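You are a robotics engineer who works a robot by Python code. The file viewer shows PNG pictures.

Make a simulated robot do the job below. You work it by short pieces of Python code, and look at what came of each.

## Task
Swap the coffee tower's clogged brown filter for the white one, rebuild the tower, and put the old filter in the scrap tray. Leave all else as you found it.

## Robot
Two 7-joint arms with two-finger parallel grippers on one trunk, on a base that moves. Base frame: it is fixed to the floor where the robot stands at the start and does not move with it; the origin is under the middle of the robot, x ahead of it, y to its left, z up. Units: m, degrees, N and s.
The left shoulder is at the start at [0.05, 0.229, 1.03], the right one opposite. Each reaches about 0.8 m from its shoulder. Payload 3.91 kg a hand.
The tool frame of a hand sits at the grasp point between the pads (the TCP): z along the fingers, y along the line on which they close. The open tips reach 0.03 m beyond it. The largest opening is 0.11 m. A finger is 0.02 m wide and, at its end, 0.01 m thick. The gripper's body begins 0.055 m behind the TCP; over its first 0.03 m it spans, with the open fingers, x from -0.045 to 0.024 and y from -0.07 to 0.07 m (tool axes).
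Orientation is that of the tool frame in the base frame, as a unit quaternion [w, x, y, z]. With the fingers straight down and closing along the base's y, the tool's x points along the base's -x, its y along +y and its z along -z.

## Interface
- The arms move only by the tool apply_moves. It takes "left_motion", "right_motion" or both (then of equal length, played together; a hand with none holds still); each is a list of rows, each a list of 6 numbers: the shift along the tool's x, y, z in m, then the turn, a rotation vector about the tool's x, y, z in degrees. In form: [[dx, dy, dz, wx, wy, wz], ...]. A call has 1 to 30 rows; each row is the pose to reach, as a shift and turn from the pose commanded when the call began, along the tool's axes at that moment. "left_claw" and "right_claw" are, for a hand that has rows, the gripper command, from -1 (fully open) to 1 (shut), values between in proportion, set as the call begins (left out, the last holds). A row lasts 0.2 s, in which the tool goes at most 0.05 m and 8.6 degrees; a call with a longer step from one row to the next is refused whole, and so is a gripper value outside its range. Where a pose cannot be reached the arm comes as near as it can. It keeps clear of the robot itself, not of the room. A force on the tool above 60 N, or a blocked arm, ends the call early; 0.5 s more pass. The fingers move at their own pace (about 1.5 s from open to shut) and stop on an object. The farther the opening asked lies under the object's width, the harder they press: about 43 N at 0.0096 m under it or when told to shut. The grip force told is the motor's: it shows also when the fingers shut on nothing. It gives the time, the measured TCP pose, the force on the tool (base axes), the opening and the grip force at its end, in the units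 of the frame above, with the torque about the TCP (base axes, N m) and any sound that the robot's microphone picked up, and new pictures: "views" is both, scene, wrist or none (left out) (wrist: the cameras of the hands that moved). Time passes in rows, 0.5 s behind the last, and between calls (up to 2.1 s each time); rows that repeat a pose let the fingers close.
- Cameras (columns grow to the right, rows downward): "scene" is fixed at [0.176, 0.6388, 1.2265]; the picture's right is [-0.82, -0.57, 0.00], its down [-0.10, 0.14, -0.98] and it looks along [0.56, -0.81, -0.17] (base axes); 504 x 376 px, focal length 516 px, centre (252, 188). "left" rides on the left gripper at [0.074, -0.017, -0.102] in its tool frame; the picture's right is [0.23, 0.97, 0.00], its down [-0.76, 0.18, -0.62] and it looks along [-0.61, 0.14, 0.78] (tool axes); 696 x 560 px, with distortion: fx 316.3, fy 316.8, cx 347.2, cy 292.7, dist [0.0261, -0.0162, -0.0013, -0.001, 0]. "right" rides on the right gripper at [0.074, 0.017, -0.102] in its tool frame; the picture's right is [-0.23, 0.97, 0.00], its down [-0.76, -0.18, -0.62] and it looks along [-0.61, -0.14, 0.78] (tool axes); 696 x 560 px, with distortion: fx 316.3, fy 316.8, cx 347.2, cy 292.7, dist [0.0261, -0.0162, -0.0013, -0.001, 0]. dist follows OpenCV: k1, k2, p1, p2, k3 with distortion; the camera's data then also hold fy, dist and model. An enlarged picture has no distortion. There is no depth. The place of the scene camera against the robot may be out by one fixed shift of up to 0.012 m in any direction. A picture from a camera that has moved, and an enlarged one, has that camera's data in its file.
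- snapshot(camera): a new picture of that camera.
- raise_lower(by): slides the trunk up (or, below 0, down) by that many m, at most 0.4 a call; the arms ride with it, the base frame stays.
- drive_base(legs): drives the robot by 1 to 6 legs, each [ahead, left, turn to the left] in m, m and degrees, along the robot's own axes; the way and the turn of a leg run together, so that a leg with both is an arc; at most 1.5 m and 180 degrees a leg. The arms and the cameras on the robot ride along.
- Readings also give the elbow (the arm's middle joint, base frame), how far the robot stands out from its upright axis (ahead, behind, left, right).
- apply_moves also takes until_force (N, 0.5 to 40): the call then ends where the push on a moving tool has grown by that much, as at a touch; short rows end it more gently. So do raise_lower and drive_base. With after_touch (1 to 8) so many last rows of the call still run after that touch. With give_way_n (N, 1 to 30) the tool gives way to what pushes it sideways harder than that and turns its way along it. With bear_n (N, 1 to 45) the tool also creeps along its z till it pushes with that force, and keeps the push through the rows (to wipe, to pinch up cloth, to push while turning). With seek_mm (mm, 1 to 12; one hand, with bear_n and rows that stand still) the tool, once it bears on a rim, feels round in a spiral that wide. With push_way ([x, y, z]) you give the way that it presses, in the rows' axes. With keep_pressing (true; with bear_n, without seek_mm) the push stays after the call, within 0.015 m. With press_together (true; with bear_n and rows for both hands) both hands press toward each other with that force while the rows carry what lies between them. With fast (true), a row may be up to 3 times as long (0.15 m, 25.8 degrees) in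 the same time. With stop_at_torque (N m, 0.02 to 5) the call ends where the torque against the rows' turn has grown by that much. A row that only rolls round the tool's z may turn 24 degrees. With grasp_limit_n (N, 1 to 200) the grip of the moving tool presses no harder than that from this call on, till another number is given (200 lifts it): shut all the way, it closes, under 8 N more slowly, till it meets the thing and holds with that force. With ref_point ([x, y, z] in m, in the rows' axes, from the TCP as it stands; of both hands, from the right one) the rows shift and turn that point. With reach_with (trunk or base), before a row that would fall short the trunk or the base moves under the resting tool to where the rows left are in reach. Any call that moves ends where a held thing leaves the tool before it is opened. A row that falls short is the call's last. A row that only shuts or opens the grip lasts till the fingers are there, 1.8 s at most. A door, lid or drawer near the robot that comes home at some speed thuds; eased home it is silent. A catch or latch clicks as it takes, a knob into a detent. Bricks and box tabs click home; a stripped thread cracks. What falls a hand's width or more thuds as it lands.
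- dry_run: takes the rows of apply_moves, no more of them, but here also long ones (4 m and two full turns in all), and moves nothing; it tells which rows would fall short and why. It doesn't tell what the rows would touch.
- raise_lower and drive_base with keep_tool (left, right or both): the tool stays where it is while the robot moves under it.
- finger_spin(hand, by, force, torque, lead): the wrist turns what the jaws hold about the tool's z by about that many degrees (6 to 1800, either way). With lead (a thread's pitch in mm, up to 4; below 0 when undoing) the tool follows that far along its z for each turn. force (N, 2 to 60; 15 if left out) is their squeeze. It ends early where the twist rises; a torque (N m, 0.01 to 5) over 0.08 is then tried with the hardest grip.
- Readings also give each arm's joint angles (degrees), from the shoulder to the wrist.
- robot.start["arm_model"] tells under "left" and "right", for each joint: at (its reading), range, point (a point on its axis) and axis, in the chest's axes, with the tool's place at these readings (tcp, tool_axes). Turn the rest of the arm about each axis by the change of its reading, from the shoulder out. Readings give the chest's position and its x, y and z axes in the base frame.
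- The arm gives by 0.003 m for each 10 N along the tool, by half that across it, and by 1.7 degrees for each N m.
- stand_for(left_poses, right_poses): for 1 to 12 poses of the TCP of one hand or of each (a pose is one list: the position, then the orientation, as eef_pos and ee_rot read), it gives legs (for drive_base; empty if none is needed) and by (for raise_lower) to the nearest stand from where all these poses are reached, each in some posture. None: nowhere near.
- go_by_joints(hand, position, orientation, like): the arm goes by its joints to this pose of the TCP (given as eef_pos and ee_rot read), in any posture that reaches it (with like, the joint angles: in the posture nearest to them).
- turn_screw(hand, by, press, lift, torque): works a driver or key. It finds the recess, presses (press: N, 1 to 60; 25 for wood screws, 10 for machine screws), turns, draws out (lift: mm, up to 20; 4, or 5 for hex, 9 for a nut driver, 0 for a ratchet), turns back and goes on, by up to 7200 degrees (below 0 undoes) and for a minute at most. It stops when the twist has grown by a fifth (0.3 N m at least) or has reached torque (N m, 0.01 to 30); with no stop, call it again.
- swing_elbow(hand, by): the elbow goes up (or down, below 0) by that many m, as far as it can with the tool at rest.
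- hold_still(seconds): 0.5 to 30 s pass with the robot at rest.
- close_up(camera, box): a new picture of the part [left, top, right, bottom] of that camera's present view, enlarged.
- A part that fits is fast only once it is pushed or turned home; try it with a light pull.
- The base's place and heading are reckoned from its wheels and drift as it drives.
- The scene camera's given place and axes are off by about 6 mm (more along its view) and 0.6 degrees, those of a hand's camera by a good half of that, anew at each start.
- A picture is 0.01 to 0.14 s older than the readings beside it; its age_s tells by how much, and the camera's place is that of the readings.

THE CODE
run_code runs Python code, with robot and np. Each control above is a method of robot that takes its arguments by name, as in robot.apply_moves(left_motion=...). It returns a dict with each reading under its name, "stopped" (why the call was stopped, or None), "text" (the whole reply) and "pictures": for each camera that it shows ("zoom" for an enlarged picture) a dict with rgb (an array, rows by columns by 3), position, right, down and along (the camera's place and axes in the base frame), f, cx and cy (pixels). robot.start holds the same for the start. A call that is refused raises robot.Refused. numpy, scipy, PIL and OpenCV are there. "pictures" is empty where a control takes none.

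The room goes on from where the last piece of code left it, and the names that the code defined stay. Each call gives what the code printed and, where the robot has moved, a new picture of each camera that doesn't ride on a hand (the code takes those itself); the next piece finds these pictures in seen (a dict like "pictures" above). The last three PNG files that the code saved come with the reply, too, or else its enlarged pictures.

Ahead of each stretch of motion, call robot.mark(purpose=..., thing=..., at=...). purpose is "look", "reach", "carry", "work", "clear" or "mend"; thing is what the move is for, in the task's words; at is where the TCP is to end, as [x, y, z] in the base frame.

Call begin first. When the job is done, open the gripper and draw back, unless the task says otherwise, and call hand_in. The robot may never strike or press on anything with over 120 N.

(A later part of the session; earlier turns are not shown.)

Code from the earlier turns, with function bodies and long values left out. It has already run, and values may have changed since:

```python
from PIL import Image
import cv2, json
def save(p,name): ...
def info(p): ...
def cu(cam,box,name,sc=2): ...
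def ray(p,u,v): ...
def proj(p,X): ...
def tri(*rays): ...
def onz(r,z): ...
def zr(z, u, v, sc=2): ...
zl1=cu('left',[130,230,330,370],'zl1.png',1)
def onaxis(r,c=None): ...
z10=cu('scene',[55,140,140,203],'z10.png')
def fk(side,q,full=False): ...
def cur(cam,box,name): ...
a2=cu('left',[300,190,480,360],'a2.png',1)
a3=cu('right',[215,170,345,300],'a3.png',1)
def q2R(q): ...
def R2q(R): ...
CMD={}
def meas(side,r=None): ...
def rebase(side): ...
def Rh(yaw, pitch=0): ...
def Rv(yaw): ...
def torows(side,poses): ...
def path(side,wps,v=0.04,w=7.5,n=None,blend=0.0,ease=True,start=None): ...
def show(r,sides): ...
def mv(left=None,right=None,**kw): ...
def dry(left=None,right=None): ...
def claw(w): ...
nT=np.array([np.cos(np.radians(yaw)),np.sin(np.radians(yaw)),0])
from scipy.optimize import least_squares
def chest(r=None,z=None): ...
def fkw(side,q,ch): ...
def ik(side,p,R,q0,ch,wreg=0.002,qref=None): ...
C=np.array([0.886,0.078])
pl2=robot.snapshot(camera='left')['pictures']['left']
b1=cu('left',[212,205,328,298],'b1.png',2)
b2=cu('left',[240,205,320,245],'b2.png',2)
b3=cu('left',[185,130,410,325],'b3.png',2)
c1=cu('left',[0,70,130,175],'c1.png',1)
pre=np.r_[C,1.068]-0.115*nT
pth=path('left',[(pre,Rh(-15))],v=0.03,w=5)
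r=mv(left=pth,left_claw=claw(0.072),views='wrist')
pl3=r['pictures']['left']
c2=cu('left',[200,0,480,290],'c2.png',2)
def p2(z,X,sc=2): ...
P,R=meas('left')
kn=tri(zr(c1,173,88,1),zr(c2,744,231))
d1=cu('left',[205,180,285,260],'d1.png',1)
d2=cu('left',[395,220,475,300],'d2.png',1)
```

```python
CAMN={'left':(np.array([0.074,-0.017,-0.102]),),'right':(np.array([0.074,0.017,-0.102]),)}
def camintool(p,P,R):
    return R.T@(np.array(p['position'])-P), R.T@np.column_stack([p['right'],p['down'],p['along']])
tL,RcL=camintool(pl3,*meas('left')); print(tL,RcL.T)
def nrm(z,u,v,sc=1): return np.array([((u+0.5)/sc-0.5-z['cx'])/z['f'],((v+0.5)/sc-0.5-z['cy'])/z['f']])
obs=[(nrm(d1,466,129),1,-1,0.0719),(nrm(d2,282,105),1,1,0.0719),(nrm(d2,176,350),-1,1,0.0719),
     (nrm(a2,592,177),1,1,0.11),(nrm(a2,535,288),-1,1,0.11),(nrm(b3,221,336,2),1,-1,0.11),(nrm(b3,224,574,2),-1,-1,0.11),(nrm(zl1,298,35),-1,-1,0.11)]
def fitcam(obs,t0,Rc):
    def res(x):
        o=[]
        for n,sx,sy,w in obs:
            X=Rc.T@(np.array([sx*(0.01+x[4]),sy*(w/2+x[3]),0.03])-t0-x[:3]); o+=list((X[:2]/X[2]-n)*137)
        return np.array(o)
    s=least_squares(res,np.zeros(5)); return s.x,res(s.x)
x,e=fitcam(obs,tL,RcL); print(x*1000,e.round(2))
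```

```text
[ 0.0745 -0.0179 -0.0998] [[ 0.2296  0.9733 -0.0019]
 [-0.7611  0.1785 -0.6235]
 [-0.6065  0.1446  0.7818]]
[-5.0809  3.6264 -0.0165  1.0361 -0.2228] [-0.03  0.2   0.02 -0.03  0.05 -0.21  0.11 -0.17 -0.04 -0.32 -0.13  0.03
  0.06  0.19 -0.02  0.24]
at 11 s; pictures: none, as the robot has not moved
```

```python
DEL={'left':RcL.T@np.array([-0.0048,0.0034,0.0001])}
def fix(p,side):
    q=dict(p); Rw=np.column_stack([p['right'],p['down'],p['along']]); q['position']=np.array(p['position'])+Rw@DEL[side]; return q
c1f,c2f,a2f=fix(c1,'left'),fix(c2,'left'),fix(a2,'left')
kn=tri(zr(c1f,173,88,1),zr(c2f,744,231)); print('knob top',kn)
# circle fit: flange outline from the steep view a2 and from c2
def circ_res(pic,pts,c,rad,z,sc):
    return [np.linalg.norm(onz(zr(pic,u,v,sc),z)[:2]-c)-rad for u,v in pts]
pa=[(255,478),(403,474),(330,422),(275,440),(385,440)]
pc=[(430,962),(747,1012),(620,1074),(500,1040),(700,1060)]
s=least_squares(lambda x:np.r_[circ_res(a2f,pa,x[:2],x[2],x[3],1),circ_res(c2f,pc,x[:2],x[2],x[3],2)],[0.89,0.08,0.0325,1.0]); print('flange',s.x,s.fun)
print('post corner',tri(zr(a2f,219,430,1),zr(c2f,843,1066)),tri(zr(a2f,177,422,1),zr(c2f,928,1079)))
for c in (kn[0][:2],s.x[:2]):
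    print('lid',onaxis(zr(c2f,533,277),c),onaxis(zr(c2f,908,380),c),'flange',onaxis(zr(c2f,430,965),c),onaxis(zr(c2f,747,1015),c))
    print('in tool',R.T@(np.r_[c,1.068]-CMD['left'][0]))
e1=cu('left',[405,185,435,215],'e1.png',1)
e2=cu('scene',[60,100,135,175],'e2.png',2)
```

```text
knob top (array([0.8958, 0.0851, 1.1284]), [0.0005138750342385613, 0.0005138750342386353])
flange [0.8995 0.0835 0.0336 0.9962] [-0.0002 -0.0002  0.0016  0.0015 -0.0001  0.0006 -0.0005 -0.0005 -0.0007
 -0.0015]
post corner (array([0.8764, 0.0324, 0.9921]), [0.0004222557831232933, 0.0004222557831232523]) (array([0.8722, 0.0138, 0.9925]), [0.00039435813737126024, 0.0003943581373714179])
lid (-0.0288, 1.1153) (0.0292, 1.1158) flange (-0.0333, 0.9934) (0.0333, 0.9976)
in tool [-0.     -0.0092  0.1227]
lid (-0.0299, 1.1149) (0.0292, 1.1154) flange (-0.0345, 0.9908) (0.0333, 0.9952)
in tool [-0.     -0.0085  0.1267]
at 11 s; pictures: e1.png, e2.png
```

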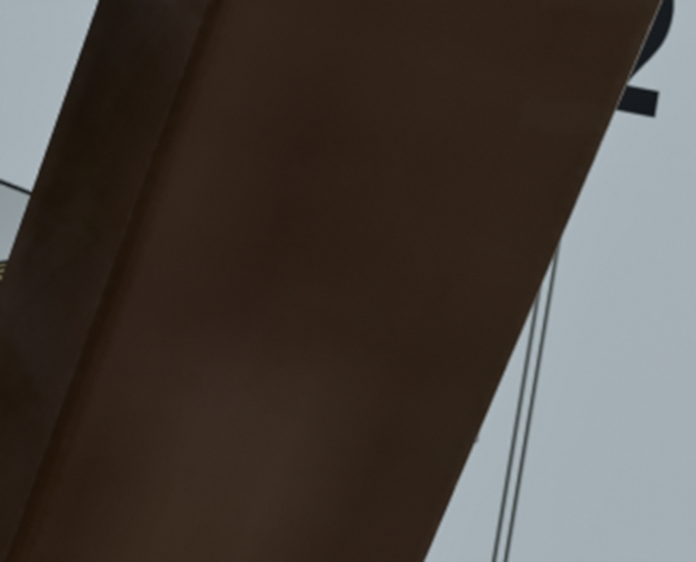

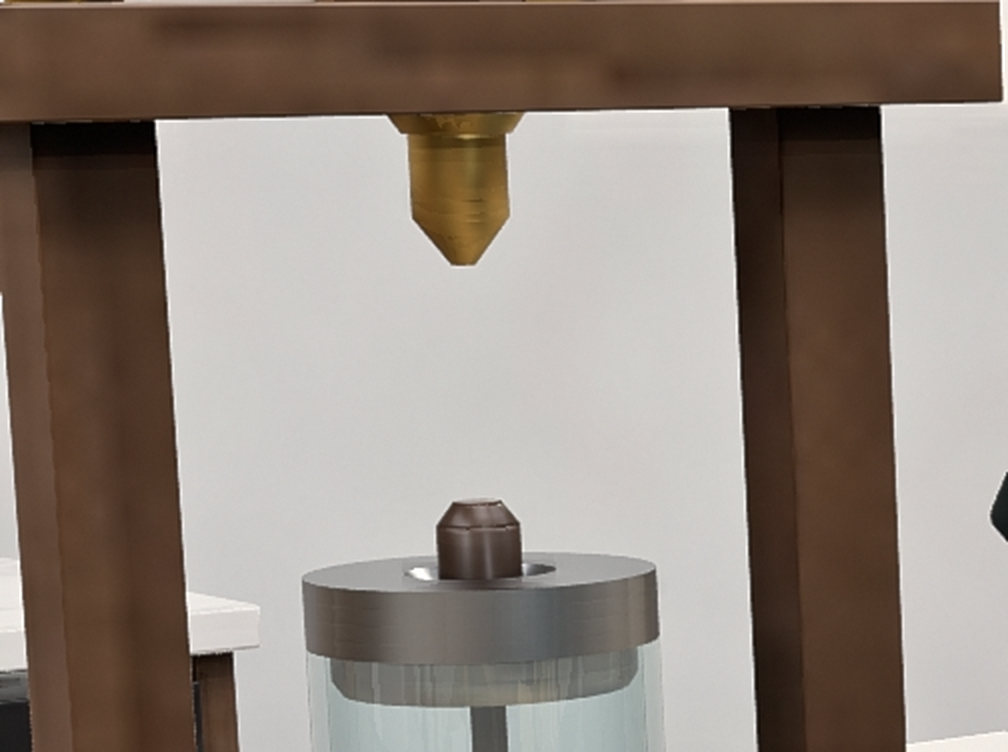

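```python
C=np.array([0.896,0.0847]); RT=Rh(-15)
G=np.r_[C,1.058]-0.013*nT
robot.mark(purpose='reach',thing='coffee chamber with the brown filter',at=G.tolist())
pth=path('left',[(G-0.07*nT,RT),(G,RT)],v=0.012,blend=0.015); print(len(pth))
r=mv(left=pth,until_force=6,views='wrist')
pl4=r['pictures']['left']; save(pl4,'l4.png')
```

```text
11
left pos [0.8833 0.0878 1.058 ] err [-0.0001 -0.0003  0.    ] rot err [-0.24  0.03 -0.03] F [-0.2, -0.8, -0.1] T [0.0, 0.02, 0.01] w 0.0719 g 0.0 q [46.9, 61.9, -58.9, 94.3, 145.6, 23.9, 106.3] elbow [0.4547, 0.3057, 1.0975]
t 15.5 stopped None chest [0.1954, -0.1517, 1.2001]
  > left joints allow a turn about the tool's z of: [320.0, -90.0]
at 16 s; pictures: scene, l4.png
```

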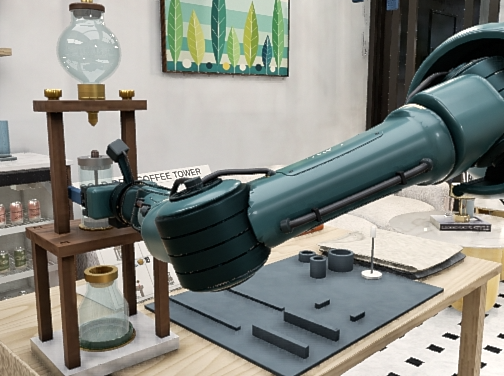

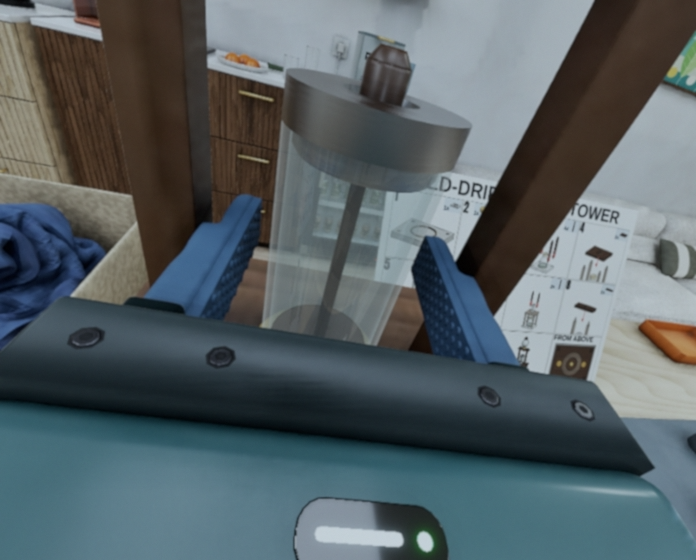

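```python
g1=cu('left',[240,25,490,225],'g1.png',2); g1f=fix(g1,'left')
def overlay(z,sc,circles,name,pts=()):
    im=np.array(Image.fromarray(np.asarray(z['rgb']).astype(np.uint8)).resize((z['rgb'].shape[1]*sc,z['rgb'].shape[0]*sc),Image.LANCZOS))
    for c,rad in circles:
        a=np.linspace(0,2*np.pi,72); X=np.array(c)+rad*np.c_[np.cos(a),np.sin(a),0*a]
        for u,v in p2(z,X,sc): cv2.circle(im,(int(round(u)),int(round(v))),1,(255,0,0),-1)
    for X in pts:
        u,v=p2(z,X,sc); cv2.drawMarker(im,(int(round(u)),int(round(v))),(0,255,0),cv2.MARKER_CROSS,12,1)
    Image.fromarray(im).save(name)
overlay(g1f,2,[(np.r_[C,1.1155],0.029),(np.r_[C,1.1035],0.029),(np.r_[C,1.128],0.004),(np.r_[C,1.058],0.029)],'g1.png')
```

```text
at 16 s; pictures: g1.png
```

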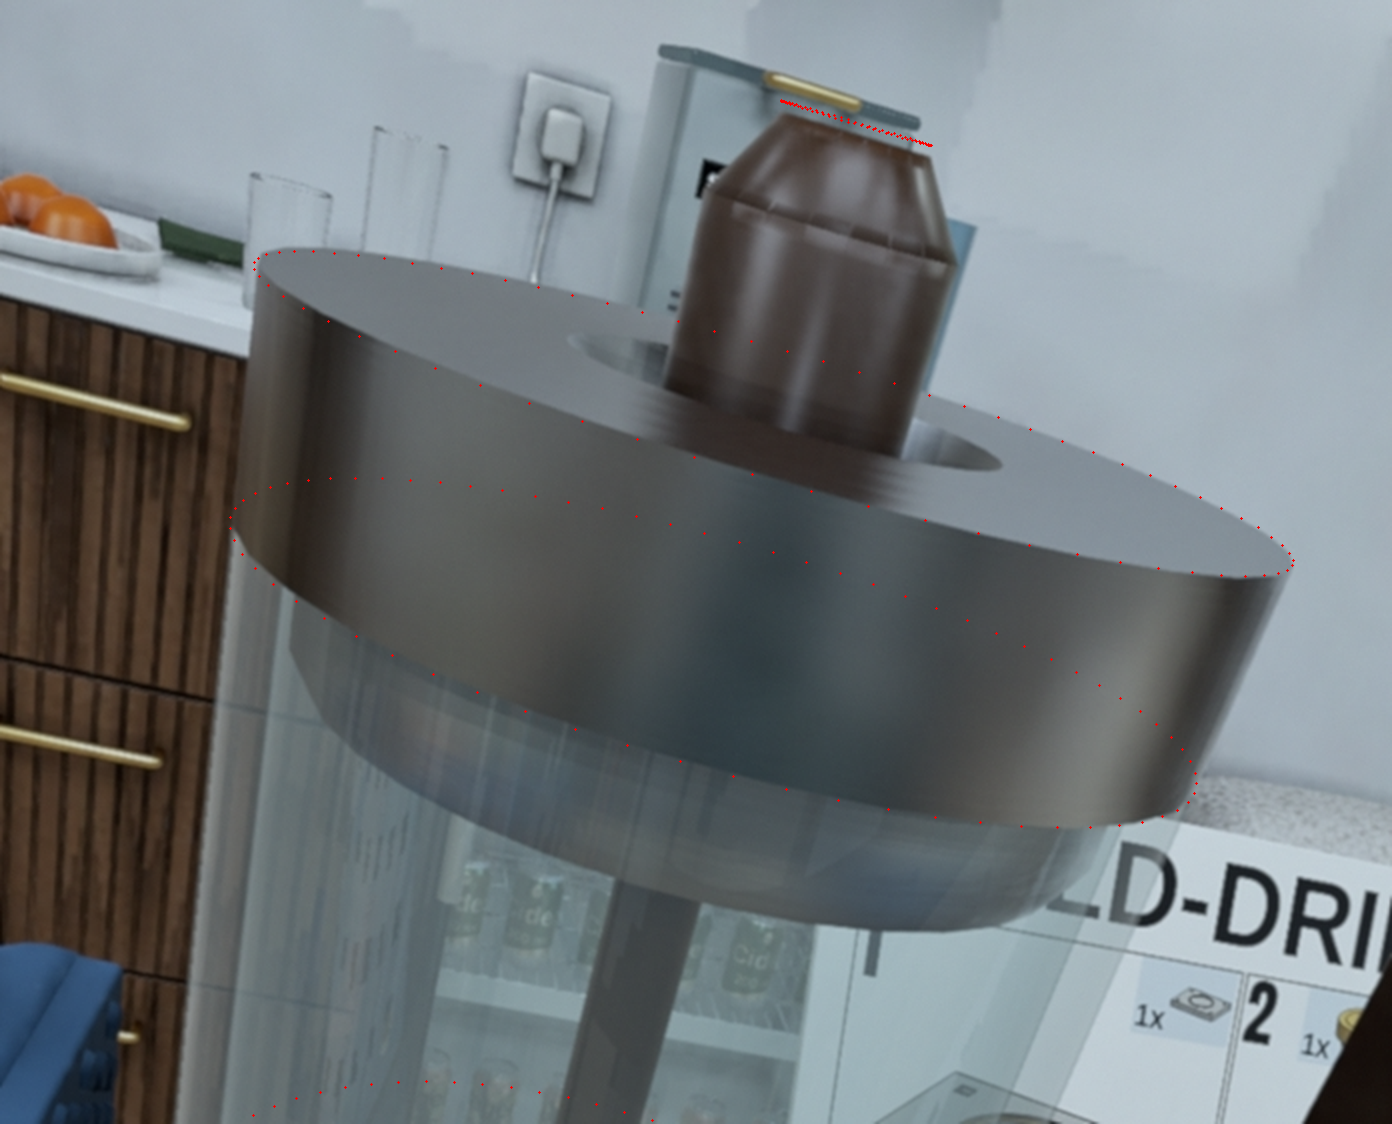

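```python
r=mv(left=[CMD['left']]*4,left_claw=1,grasp_limit_n=25)
robot.mark(purpose='carry',thing='coffee chamber with the brown filter',at=(G+[0,0,0.035]).tolist())
if 0.052<r['left_gripper_width']<0.061 and r['left_grip_force']>15:
    pth=path('left',[(G+[0,0,0.035],RT)],v=0.005)
    r=mv(left=pth,until_force=8,views='wrist')
    save(r['pictures']['left'],'l5.png')
    e3=cu('scene',[60,100,135,175],'e3.png',2)
    e4=cu('scene',[50,180,150,255],'e4.png',2)
```

```text
left pos [0.8838 0.0879 1.0591] err [ 0.0004 -0.0002  0.0011] rot err [-0.    0.   -0.11] F [-0.4, -0.2, 0.2] T [0.02, 0.03, 0.04] w 0.0568 g 25.6 q [47.0, 61.8, -58.8, 94.0, 145.6, 23.7, 106.3] elbow [0.4547, 0.3057, 1.0975]
t 17.3 stopped None chest [0.1955, -0.1517, 1.2001]
  > left joints allow a turn about the tool's z of: [320.0, -90.0]
left pos [0.8845 0.0881 1.093 ] err [0.0011 0.     0.    ] rot err [-0.06  0.17 -0.19] F [-0.1, 0.3, -2.8] T [-0.03, 0.05, 0.02] w 0.0568 g 24.8 q [53.6, 64.4, -62.3, 96.8, 155.9, 24.4, 99.5] elbow [0.4569, 0.3114, 1.1191]
t 19.6 stopped None chest [0.1958, -0.1515, 1.2001]
  > left joints allow a turn about the tool's z of: [320.0, -80.0]
at 20 s; pictures: scene, l5.png, e3.png, e4.png
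```

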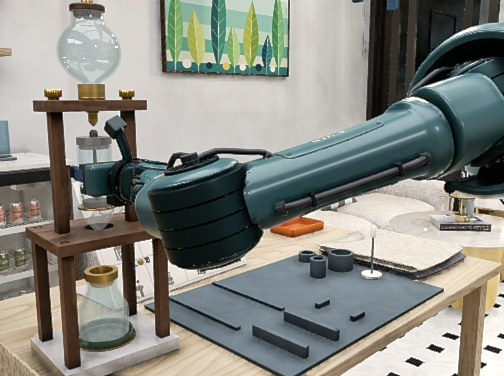

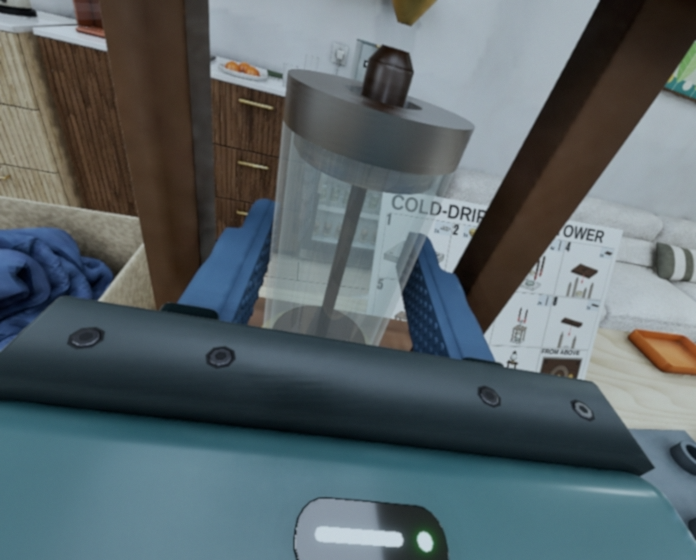

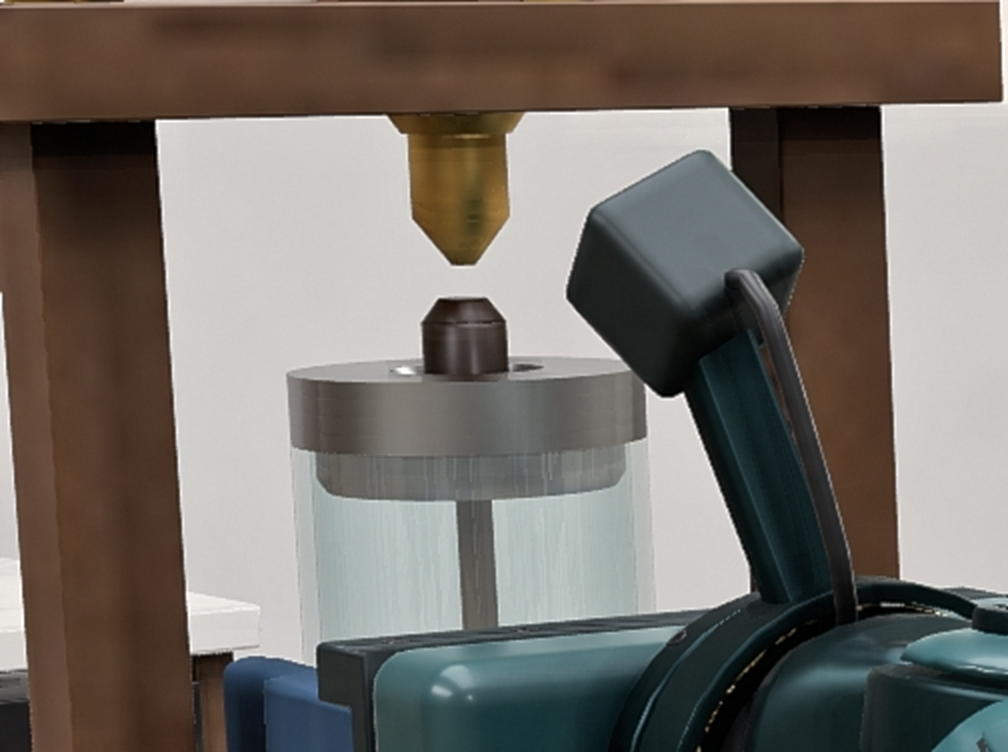

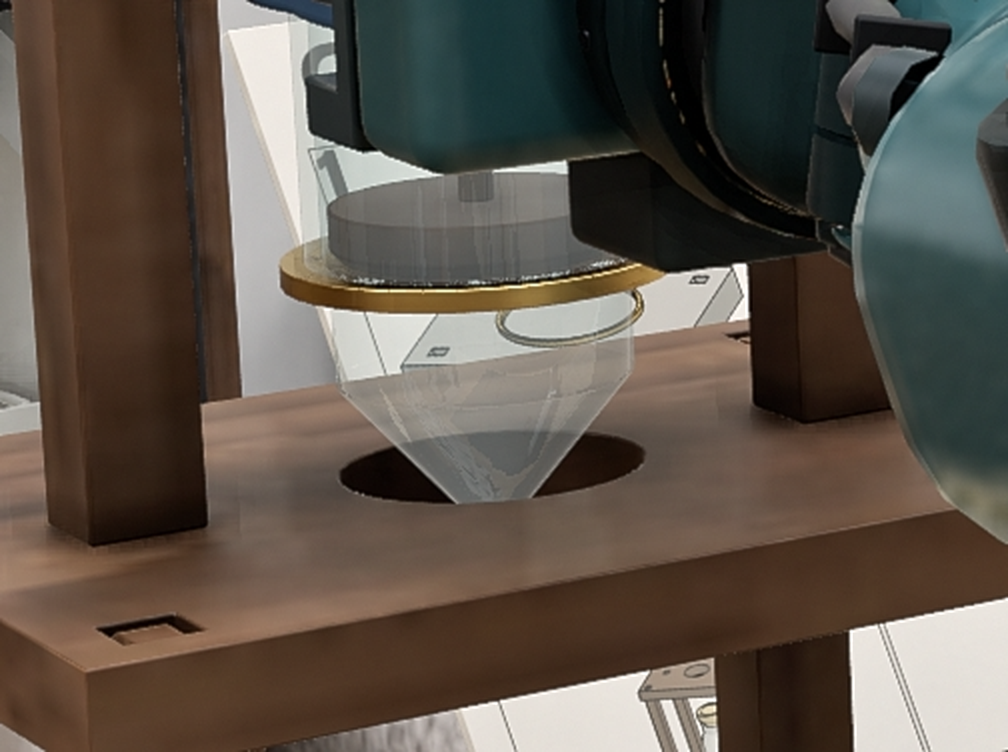

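```python
HS=[(0.038,0.008),(0.042,0.014),(0.046,0.019),(0.048,0.025),(0.048,0.035),(0.048,0.045)]
def tw(h,s): return (G+np.array([0,0,h])-s*nT,RT)
robot.mark(purpose='carry',thing='coffee chamber with the brown filter',at=tw(0.048,0.045)[0].tolist())
r=mv(left=[tw(h,s) for h,s in HS],until_force=3,views='wrist')
save(r['pictures']['left'],'l5.png')
e3=cu('scene',[60,100,160,175],'e3.png',2)
e4=cu('scene',[55,180,155,255],'e4.png',2)
```

```text
left pos [0.841  0.1001 1.1055] err [ 0.001   0.0004 -0.0005] rot err [-0.    0.   -0.11] F [0.0, -0.7, -3.8] T [-0.04, 0.01, -0.03] w 0.0568 g 24.9 q [50.4, 72.9, -61.0, 107.6, 156.5, 27.9, 101.7] elbow [0.4251, 0.338, 1.1395]
t 22.7 stopped None chest [0.1958, -0.1515, 1.2001]
  > left joints allow a turn about the tool's z of: [310.0, -80.0]
at 23 s; pictures: scene, l5.png, e3.png, e4.png
```

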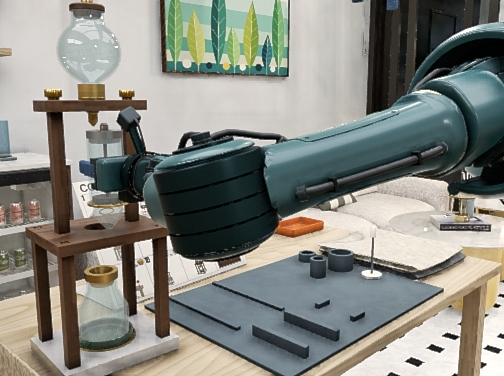

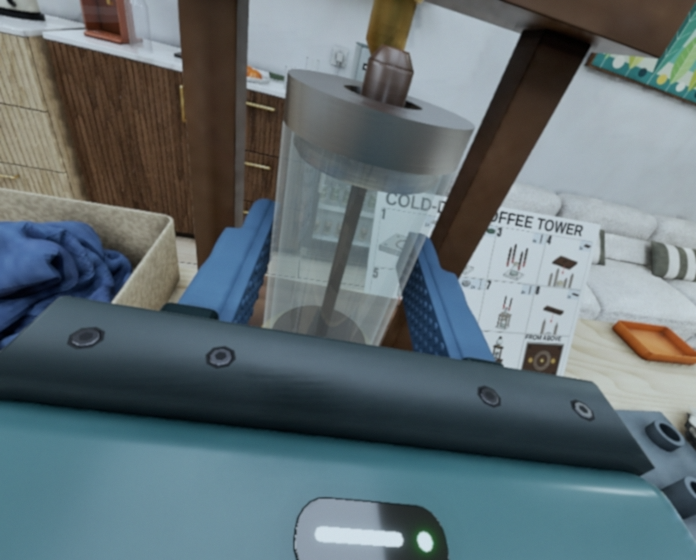

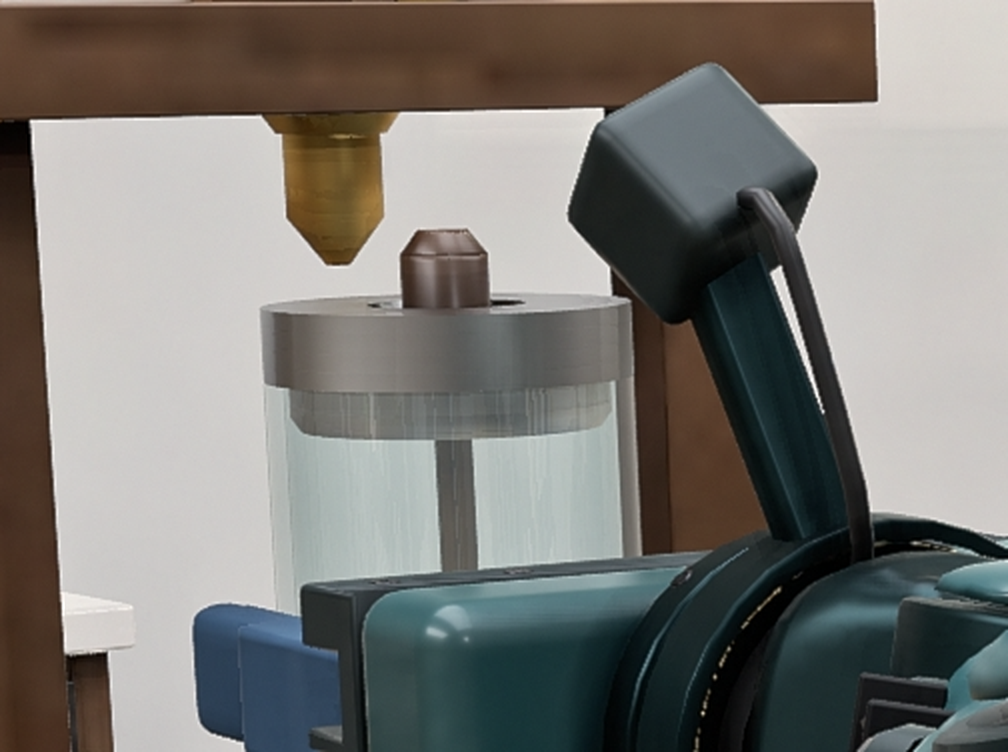

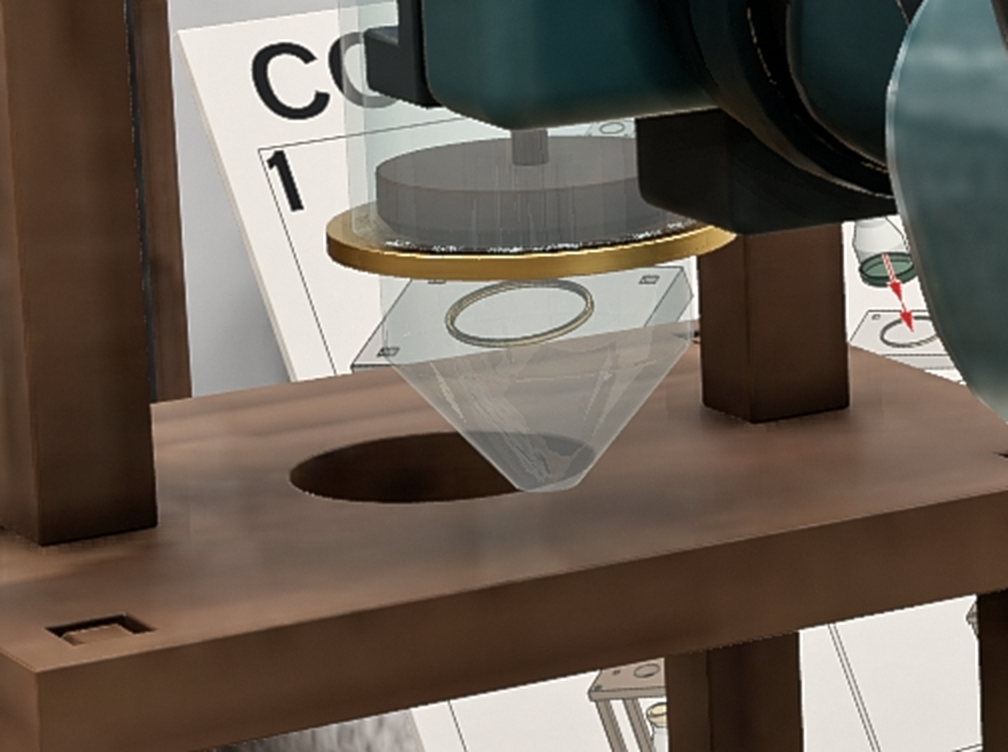

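```python
k1=cu('right',[190,240,270,320],'k1.png',1); k2=cu('right',[445,185,525,265],'k2.png',1)
k3=cu('right',[215,130,400,290],'k3.png',2)
HY=-55; RH=Rh(HY); HC=np.array([0.655,-0.30]); Hp=np.r_[HC,0.93]-0.013*RH[:,2]
pL=path('left',[tw(0.050,0.125),(np.array([0.72,-0.04,1.10]),Rh(-32)),(Hp,RH)],v=0.032,blend=0.03); print(len(pL))
RV=Rv(-10)
pR=path('right',[(np.r_[HC+[-0.01,-0.02],1.10],RV)],n=len(pL))
dry(left=pL,right=pR)
```

```text
19
every row is in reach
at 23 s; pictures: scene, k1.png, k2.png, k3.png
```

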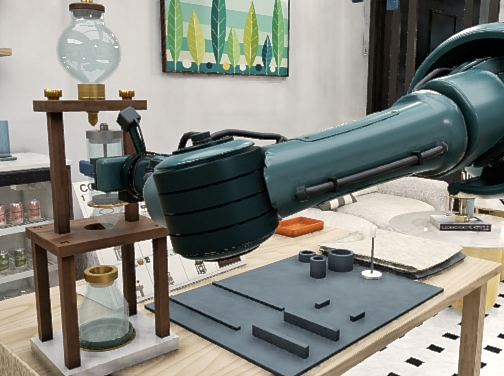

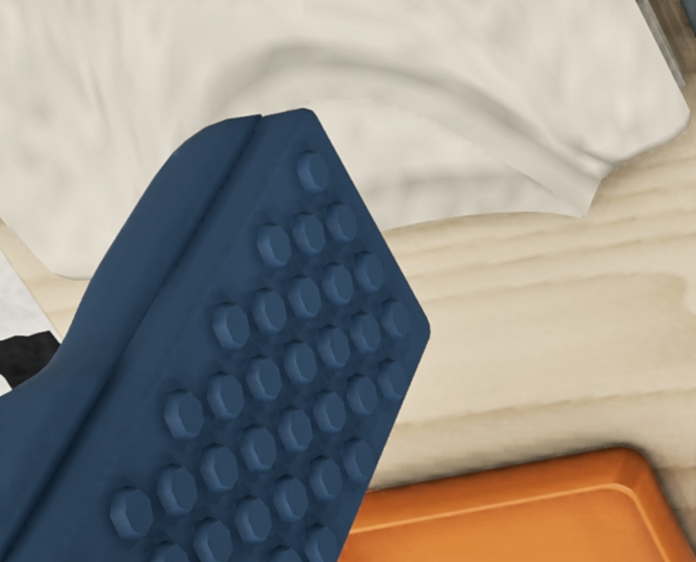

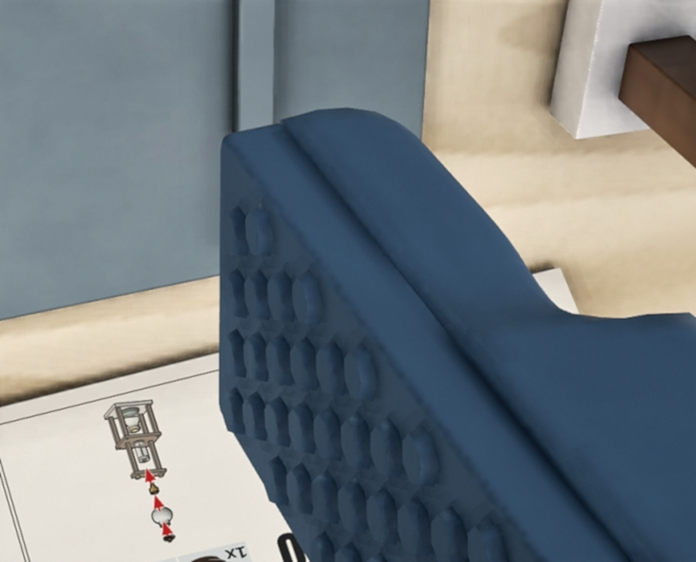

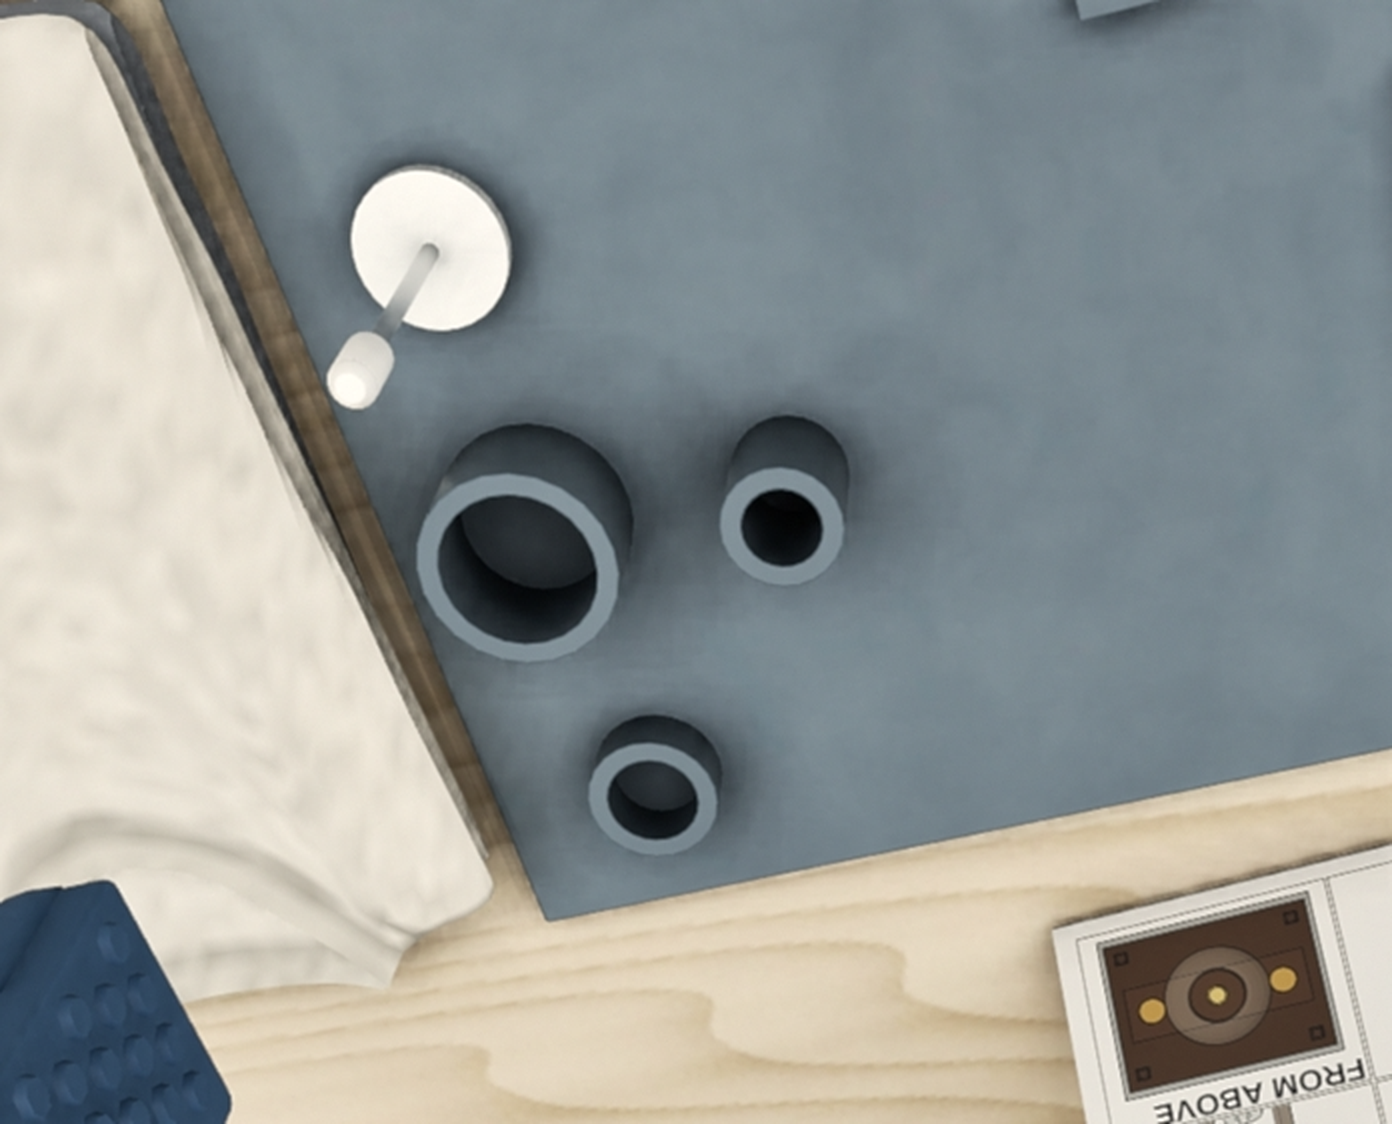

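```python
tR,RcR=camintool(k1,*meas('right')); print(tR,RcR.T)
def nomR(r,d,a):
    M=np.column_stack([r,d,a]); U,_,Vt=np.linalg.svd(M); return U@Vt
obsR=[(nrm(k1,312,106),1,-1,0.11),(nrm(k1,432,332),-1,-1,0.11),(nrm(k2,222,135),1,1,0.11),(nrm(k2,220,411),-1,1,0.11)]
def fitcam3(obs,t0,Rc):
    def res(x):
        o=[]
        for n,sx,sy,w in obs:
            X=Rc.T@(np.array([sx*0.00978,sy*(w/2+0.00104),0.03])-t0-x[:3]); o+=list((X[:2]/X[2]-n)*137)
        return np.array(o)
    s=least_squares(res,np.zeros(3)); return s.x,res(s.x)
tR0=np.array([0.074,0.017,-0.102])
x,e=fitcam3(obsR,tR0,RcR); print(x*1000,e.round(2)); TR=tR0+x
DEL['right']=RcR.T@x
k3f,a3f=fix(k3,'right'),fix(a3,'right')
print('white foot',tri(zr(k3f,430,250),zr(a3f,231,110,1)),'top',tri(zr(k3f,349,386),zr(a3f,153,240,1)))
for (pl_,Rl),(pr_,Rr) in zip(pL,pR):
    top=pl_+0.013*Rl[:,2]+[0,0,0.07]; print(pl_,pr_,round(np.linalg.norm((top-pr_)[:2]),3),round(pr_[2]-0.03-top[2],3))
```

```text
[ 0.0753  0.0174 -0.1018] [[-0.2307  0.973  -0.0012]
 [-0.762  -0.1813 -0.6218]
 [-0.6052 -0.1426  0.7832]]
[0.5301 1.9581 2.7001] [-0.06  0.37  0.19  0.17 -0.14 -0.27  0.04 -0.21]
white foot (array([ 0.6322, -0.5335,  0.8089]), [0.0013425795929574364, 0.0013425795929573117]) top (array([ 0.6338, -0.536 ,  0.9182]), [0.001096791127210451, 0.0010967911272106424])
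[0.8265 0.1033 1.1063] [ 0.5746 -0.3298  1.4088] 0.505 0.202
[0.8025 0.1098 1.107 ] [ 0.5779 -0.3294  1.3943] 0.496 0.187
[0.7721 0.1129 1.1075] [ 0.582  -0.3288  1.3762] 0.483 0.169
[0.7544 0.0891 1.1064] [ 0.5861 -0.3282  1.358 ] 0.451 0.152
[0.7464 0.0591 1.1049] [ 0.5903 -0.3276  1.3399] 0.417 0.135
[0.7384 0.0291 1.1034] [ 0.5944 -0.3271  1.3218] 0.384 0.118
[ 0.7304 -0.0009  1.102 ] [ 0.5985 -0.3265  1.3037] 0.35 0.102
[ 0.7224 -0.0306  1.0986] [ 0.6027 -0.3259  1.2856] 0.317 0.087
[ 0.7147 -0.0584  1.0872] [ 0.6068 -0.3253  1.2675] 0.286 0.08
[ 0.7074 -0.0835  1.0704] [ 0.6109 -0.3248  1.2494] 0.257 0.079
[ 0.7001 -0.1084  1.0534] [ 0.615  -0.3242  1.2313] 0.229 0.078
[ 0.6929 -0.1334  1.0363] [ 0.6192 -0.3236  1.2132] 0.2 0.077
[ 0.6856 -0.1583  1.0193] [ 0.6233 -0.323   1.1951] 0.172 0.076
[ 0.6784 -0.1833  1.0023] [ 0.6274 -0.3225  1.177 ] 0.143 0.075
[ 0.6711 -0.2082  0.9853] [ 0.6316 -0.3219  1.1589] 0.115 0.074
[ 0.6639 -0.2332  0.9683] [ 0.6357 -0.3213  1.1407] 0.086 0.072
[ 0.6566 -0.2582  0.9513] [ 0.6398 -0.3207  1.1226] 0.058 0.071
[ 0.6508 -0.2781  0.9377] [ 0.6431 -0.3203  1.1081] 0.035 0.07
[ 0.6475 -0.2894  0.93  ] [ 0.645 -0.32   1.1  ] 0.022 0.07
at 23 s; pictures: none, as the robot has not moved
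```

```python
robot.mark(purpose='carry',thing='coffee chamber with the brown filter',at=Hp.tolist())
r=mv(left=pL,right=pR,right_claw=claw(0.078),views='wrist')
save(r['pictures']['left'],'l6.png'); save(r['pictures']['right'],'r6.png'); pr6=r['pictures']['right']
```

```text
left pos [ 0.6471 -0.2899  0.9293] err [-0.0004 -0.0005 -0.0007] rot err [-0.04 -0.07  0.09] F [0.6, -0.7, -3.7] T [0.01, 0.02, 0.03] w 0.0568 g 25.1 q [34.9, 26.7, -75.8, 100.4, 120.2, 24.8, 101.1] elbow [0.4733, 0.1556, 0.9653]
right pos [ 0.6463 -0.3197  1.0998] err [ 0.0013  0.0003 -0.0002] rot err [0.   0.   0.02] F [-0.4, 0.2, 0.1] T [0.01, 0.0, -0.01] w 0.0781 g 0.2 q [128.3, 18.6, -126.6, 91.6, -52.3, 70.9, -125.4] elbow [0.4307, -0.5124, 1.3756]
t 27.1 stopped None chest [0.1957, -0.1517, 1.1997]
  > left joints allow a turn about the tool's z of: [320.0, -130.0]
  > right joints allow a turn about the tool's z of: [310.0, -50.0]
at 27 s; pictures: scene, l6.png, r6.png
```

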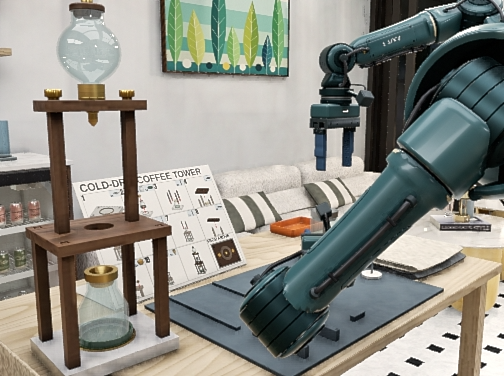

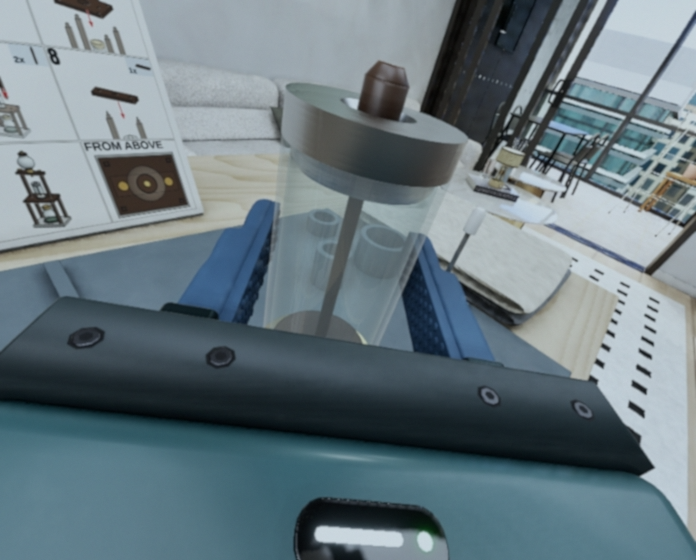

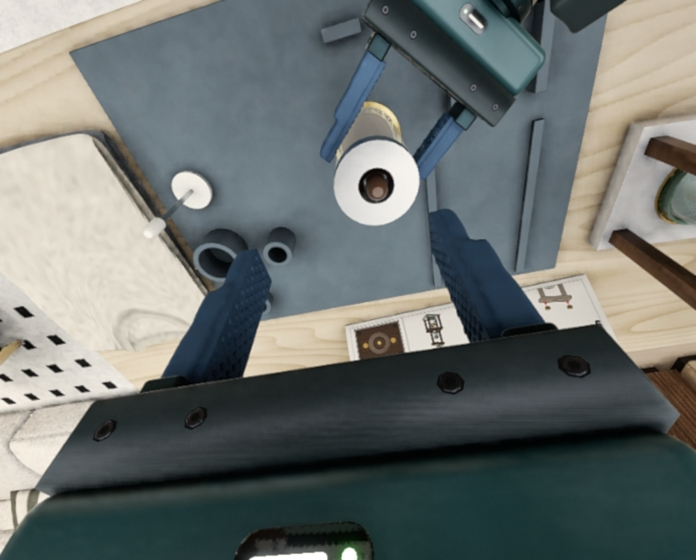

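```python
g2=cu('left',[240,25,490,225],'g2.png',2); g2f=fix(g2,'left')
overlay(g2f,2,[(np.r_[HC,0.9875],0.029),(np.r_[HC,0.9755],0.029),(np.r_[HC,1.0],0.004)],'g2.png')
g3=cu('left',[240,190,450,360],'g3.png',2); g3f=fix(g3,'left')
overlay(g3f,2,[(np.r_[HC,0.93],0.0285),(np.r_[HC,0.8685],0.0333),(np.r_[HC,0.879],0.0245)],'g3.png')
g4=cu('right',[300,90,470,235],'g4.png',2); g4f=fix(g4,'right')
overlay(g4f,2,[(np.r_[HC,0.9875],0.029),(np.r_[HC,0.8685],0.0333),(np.r_[HC,1.0],0.004)],'g4.png')
```

```text
at 27 s; pictures: g2.png, g3.png, g4.png
```

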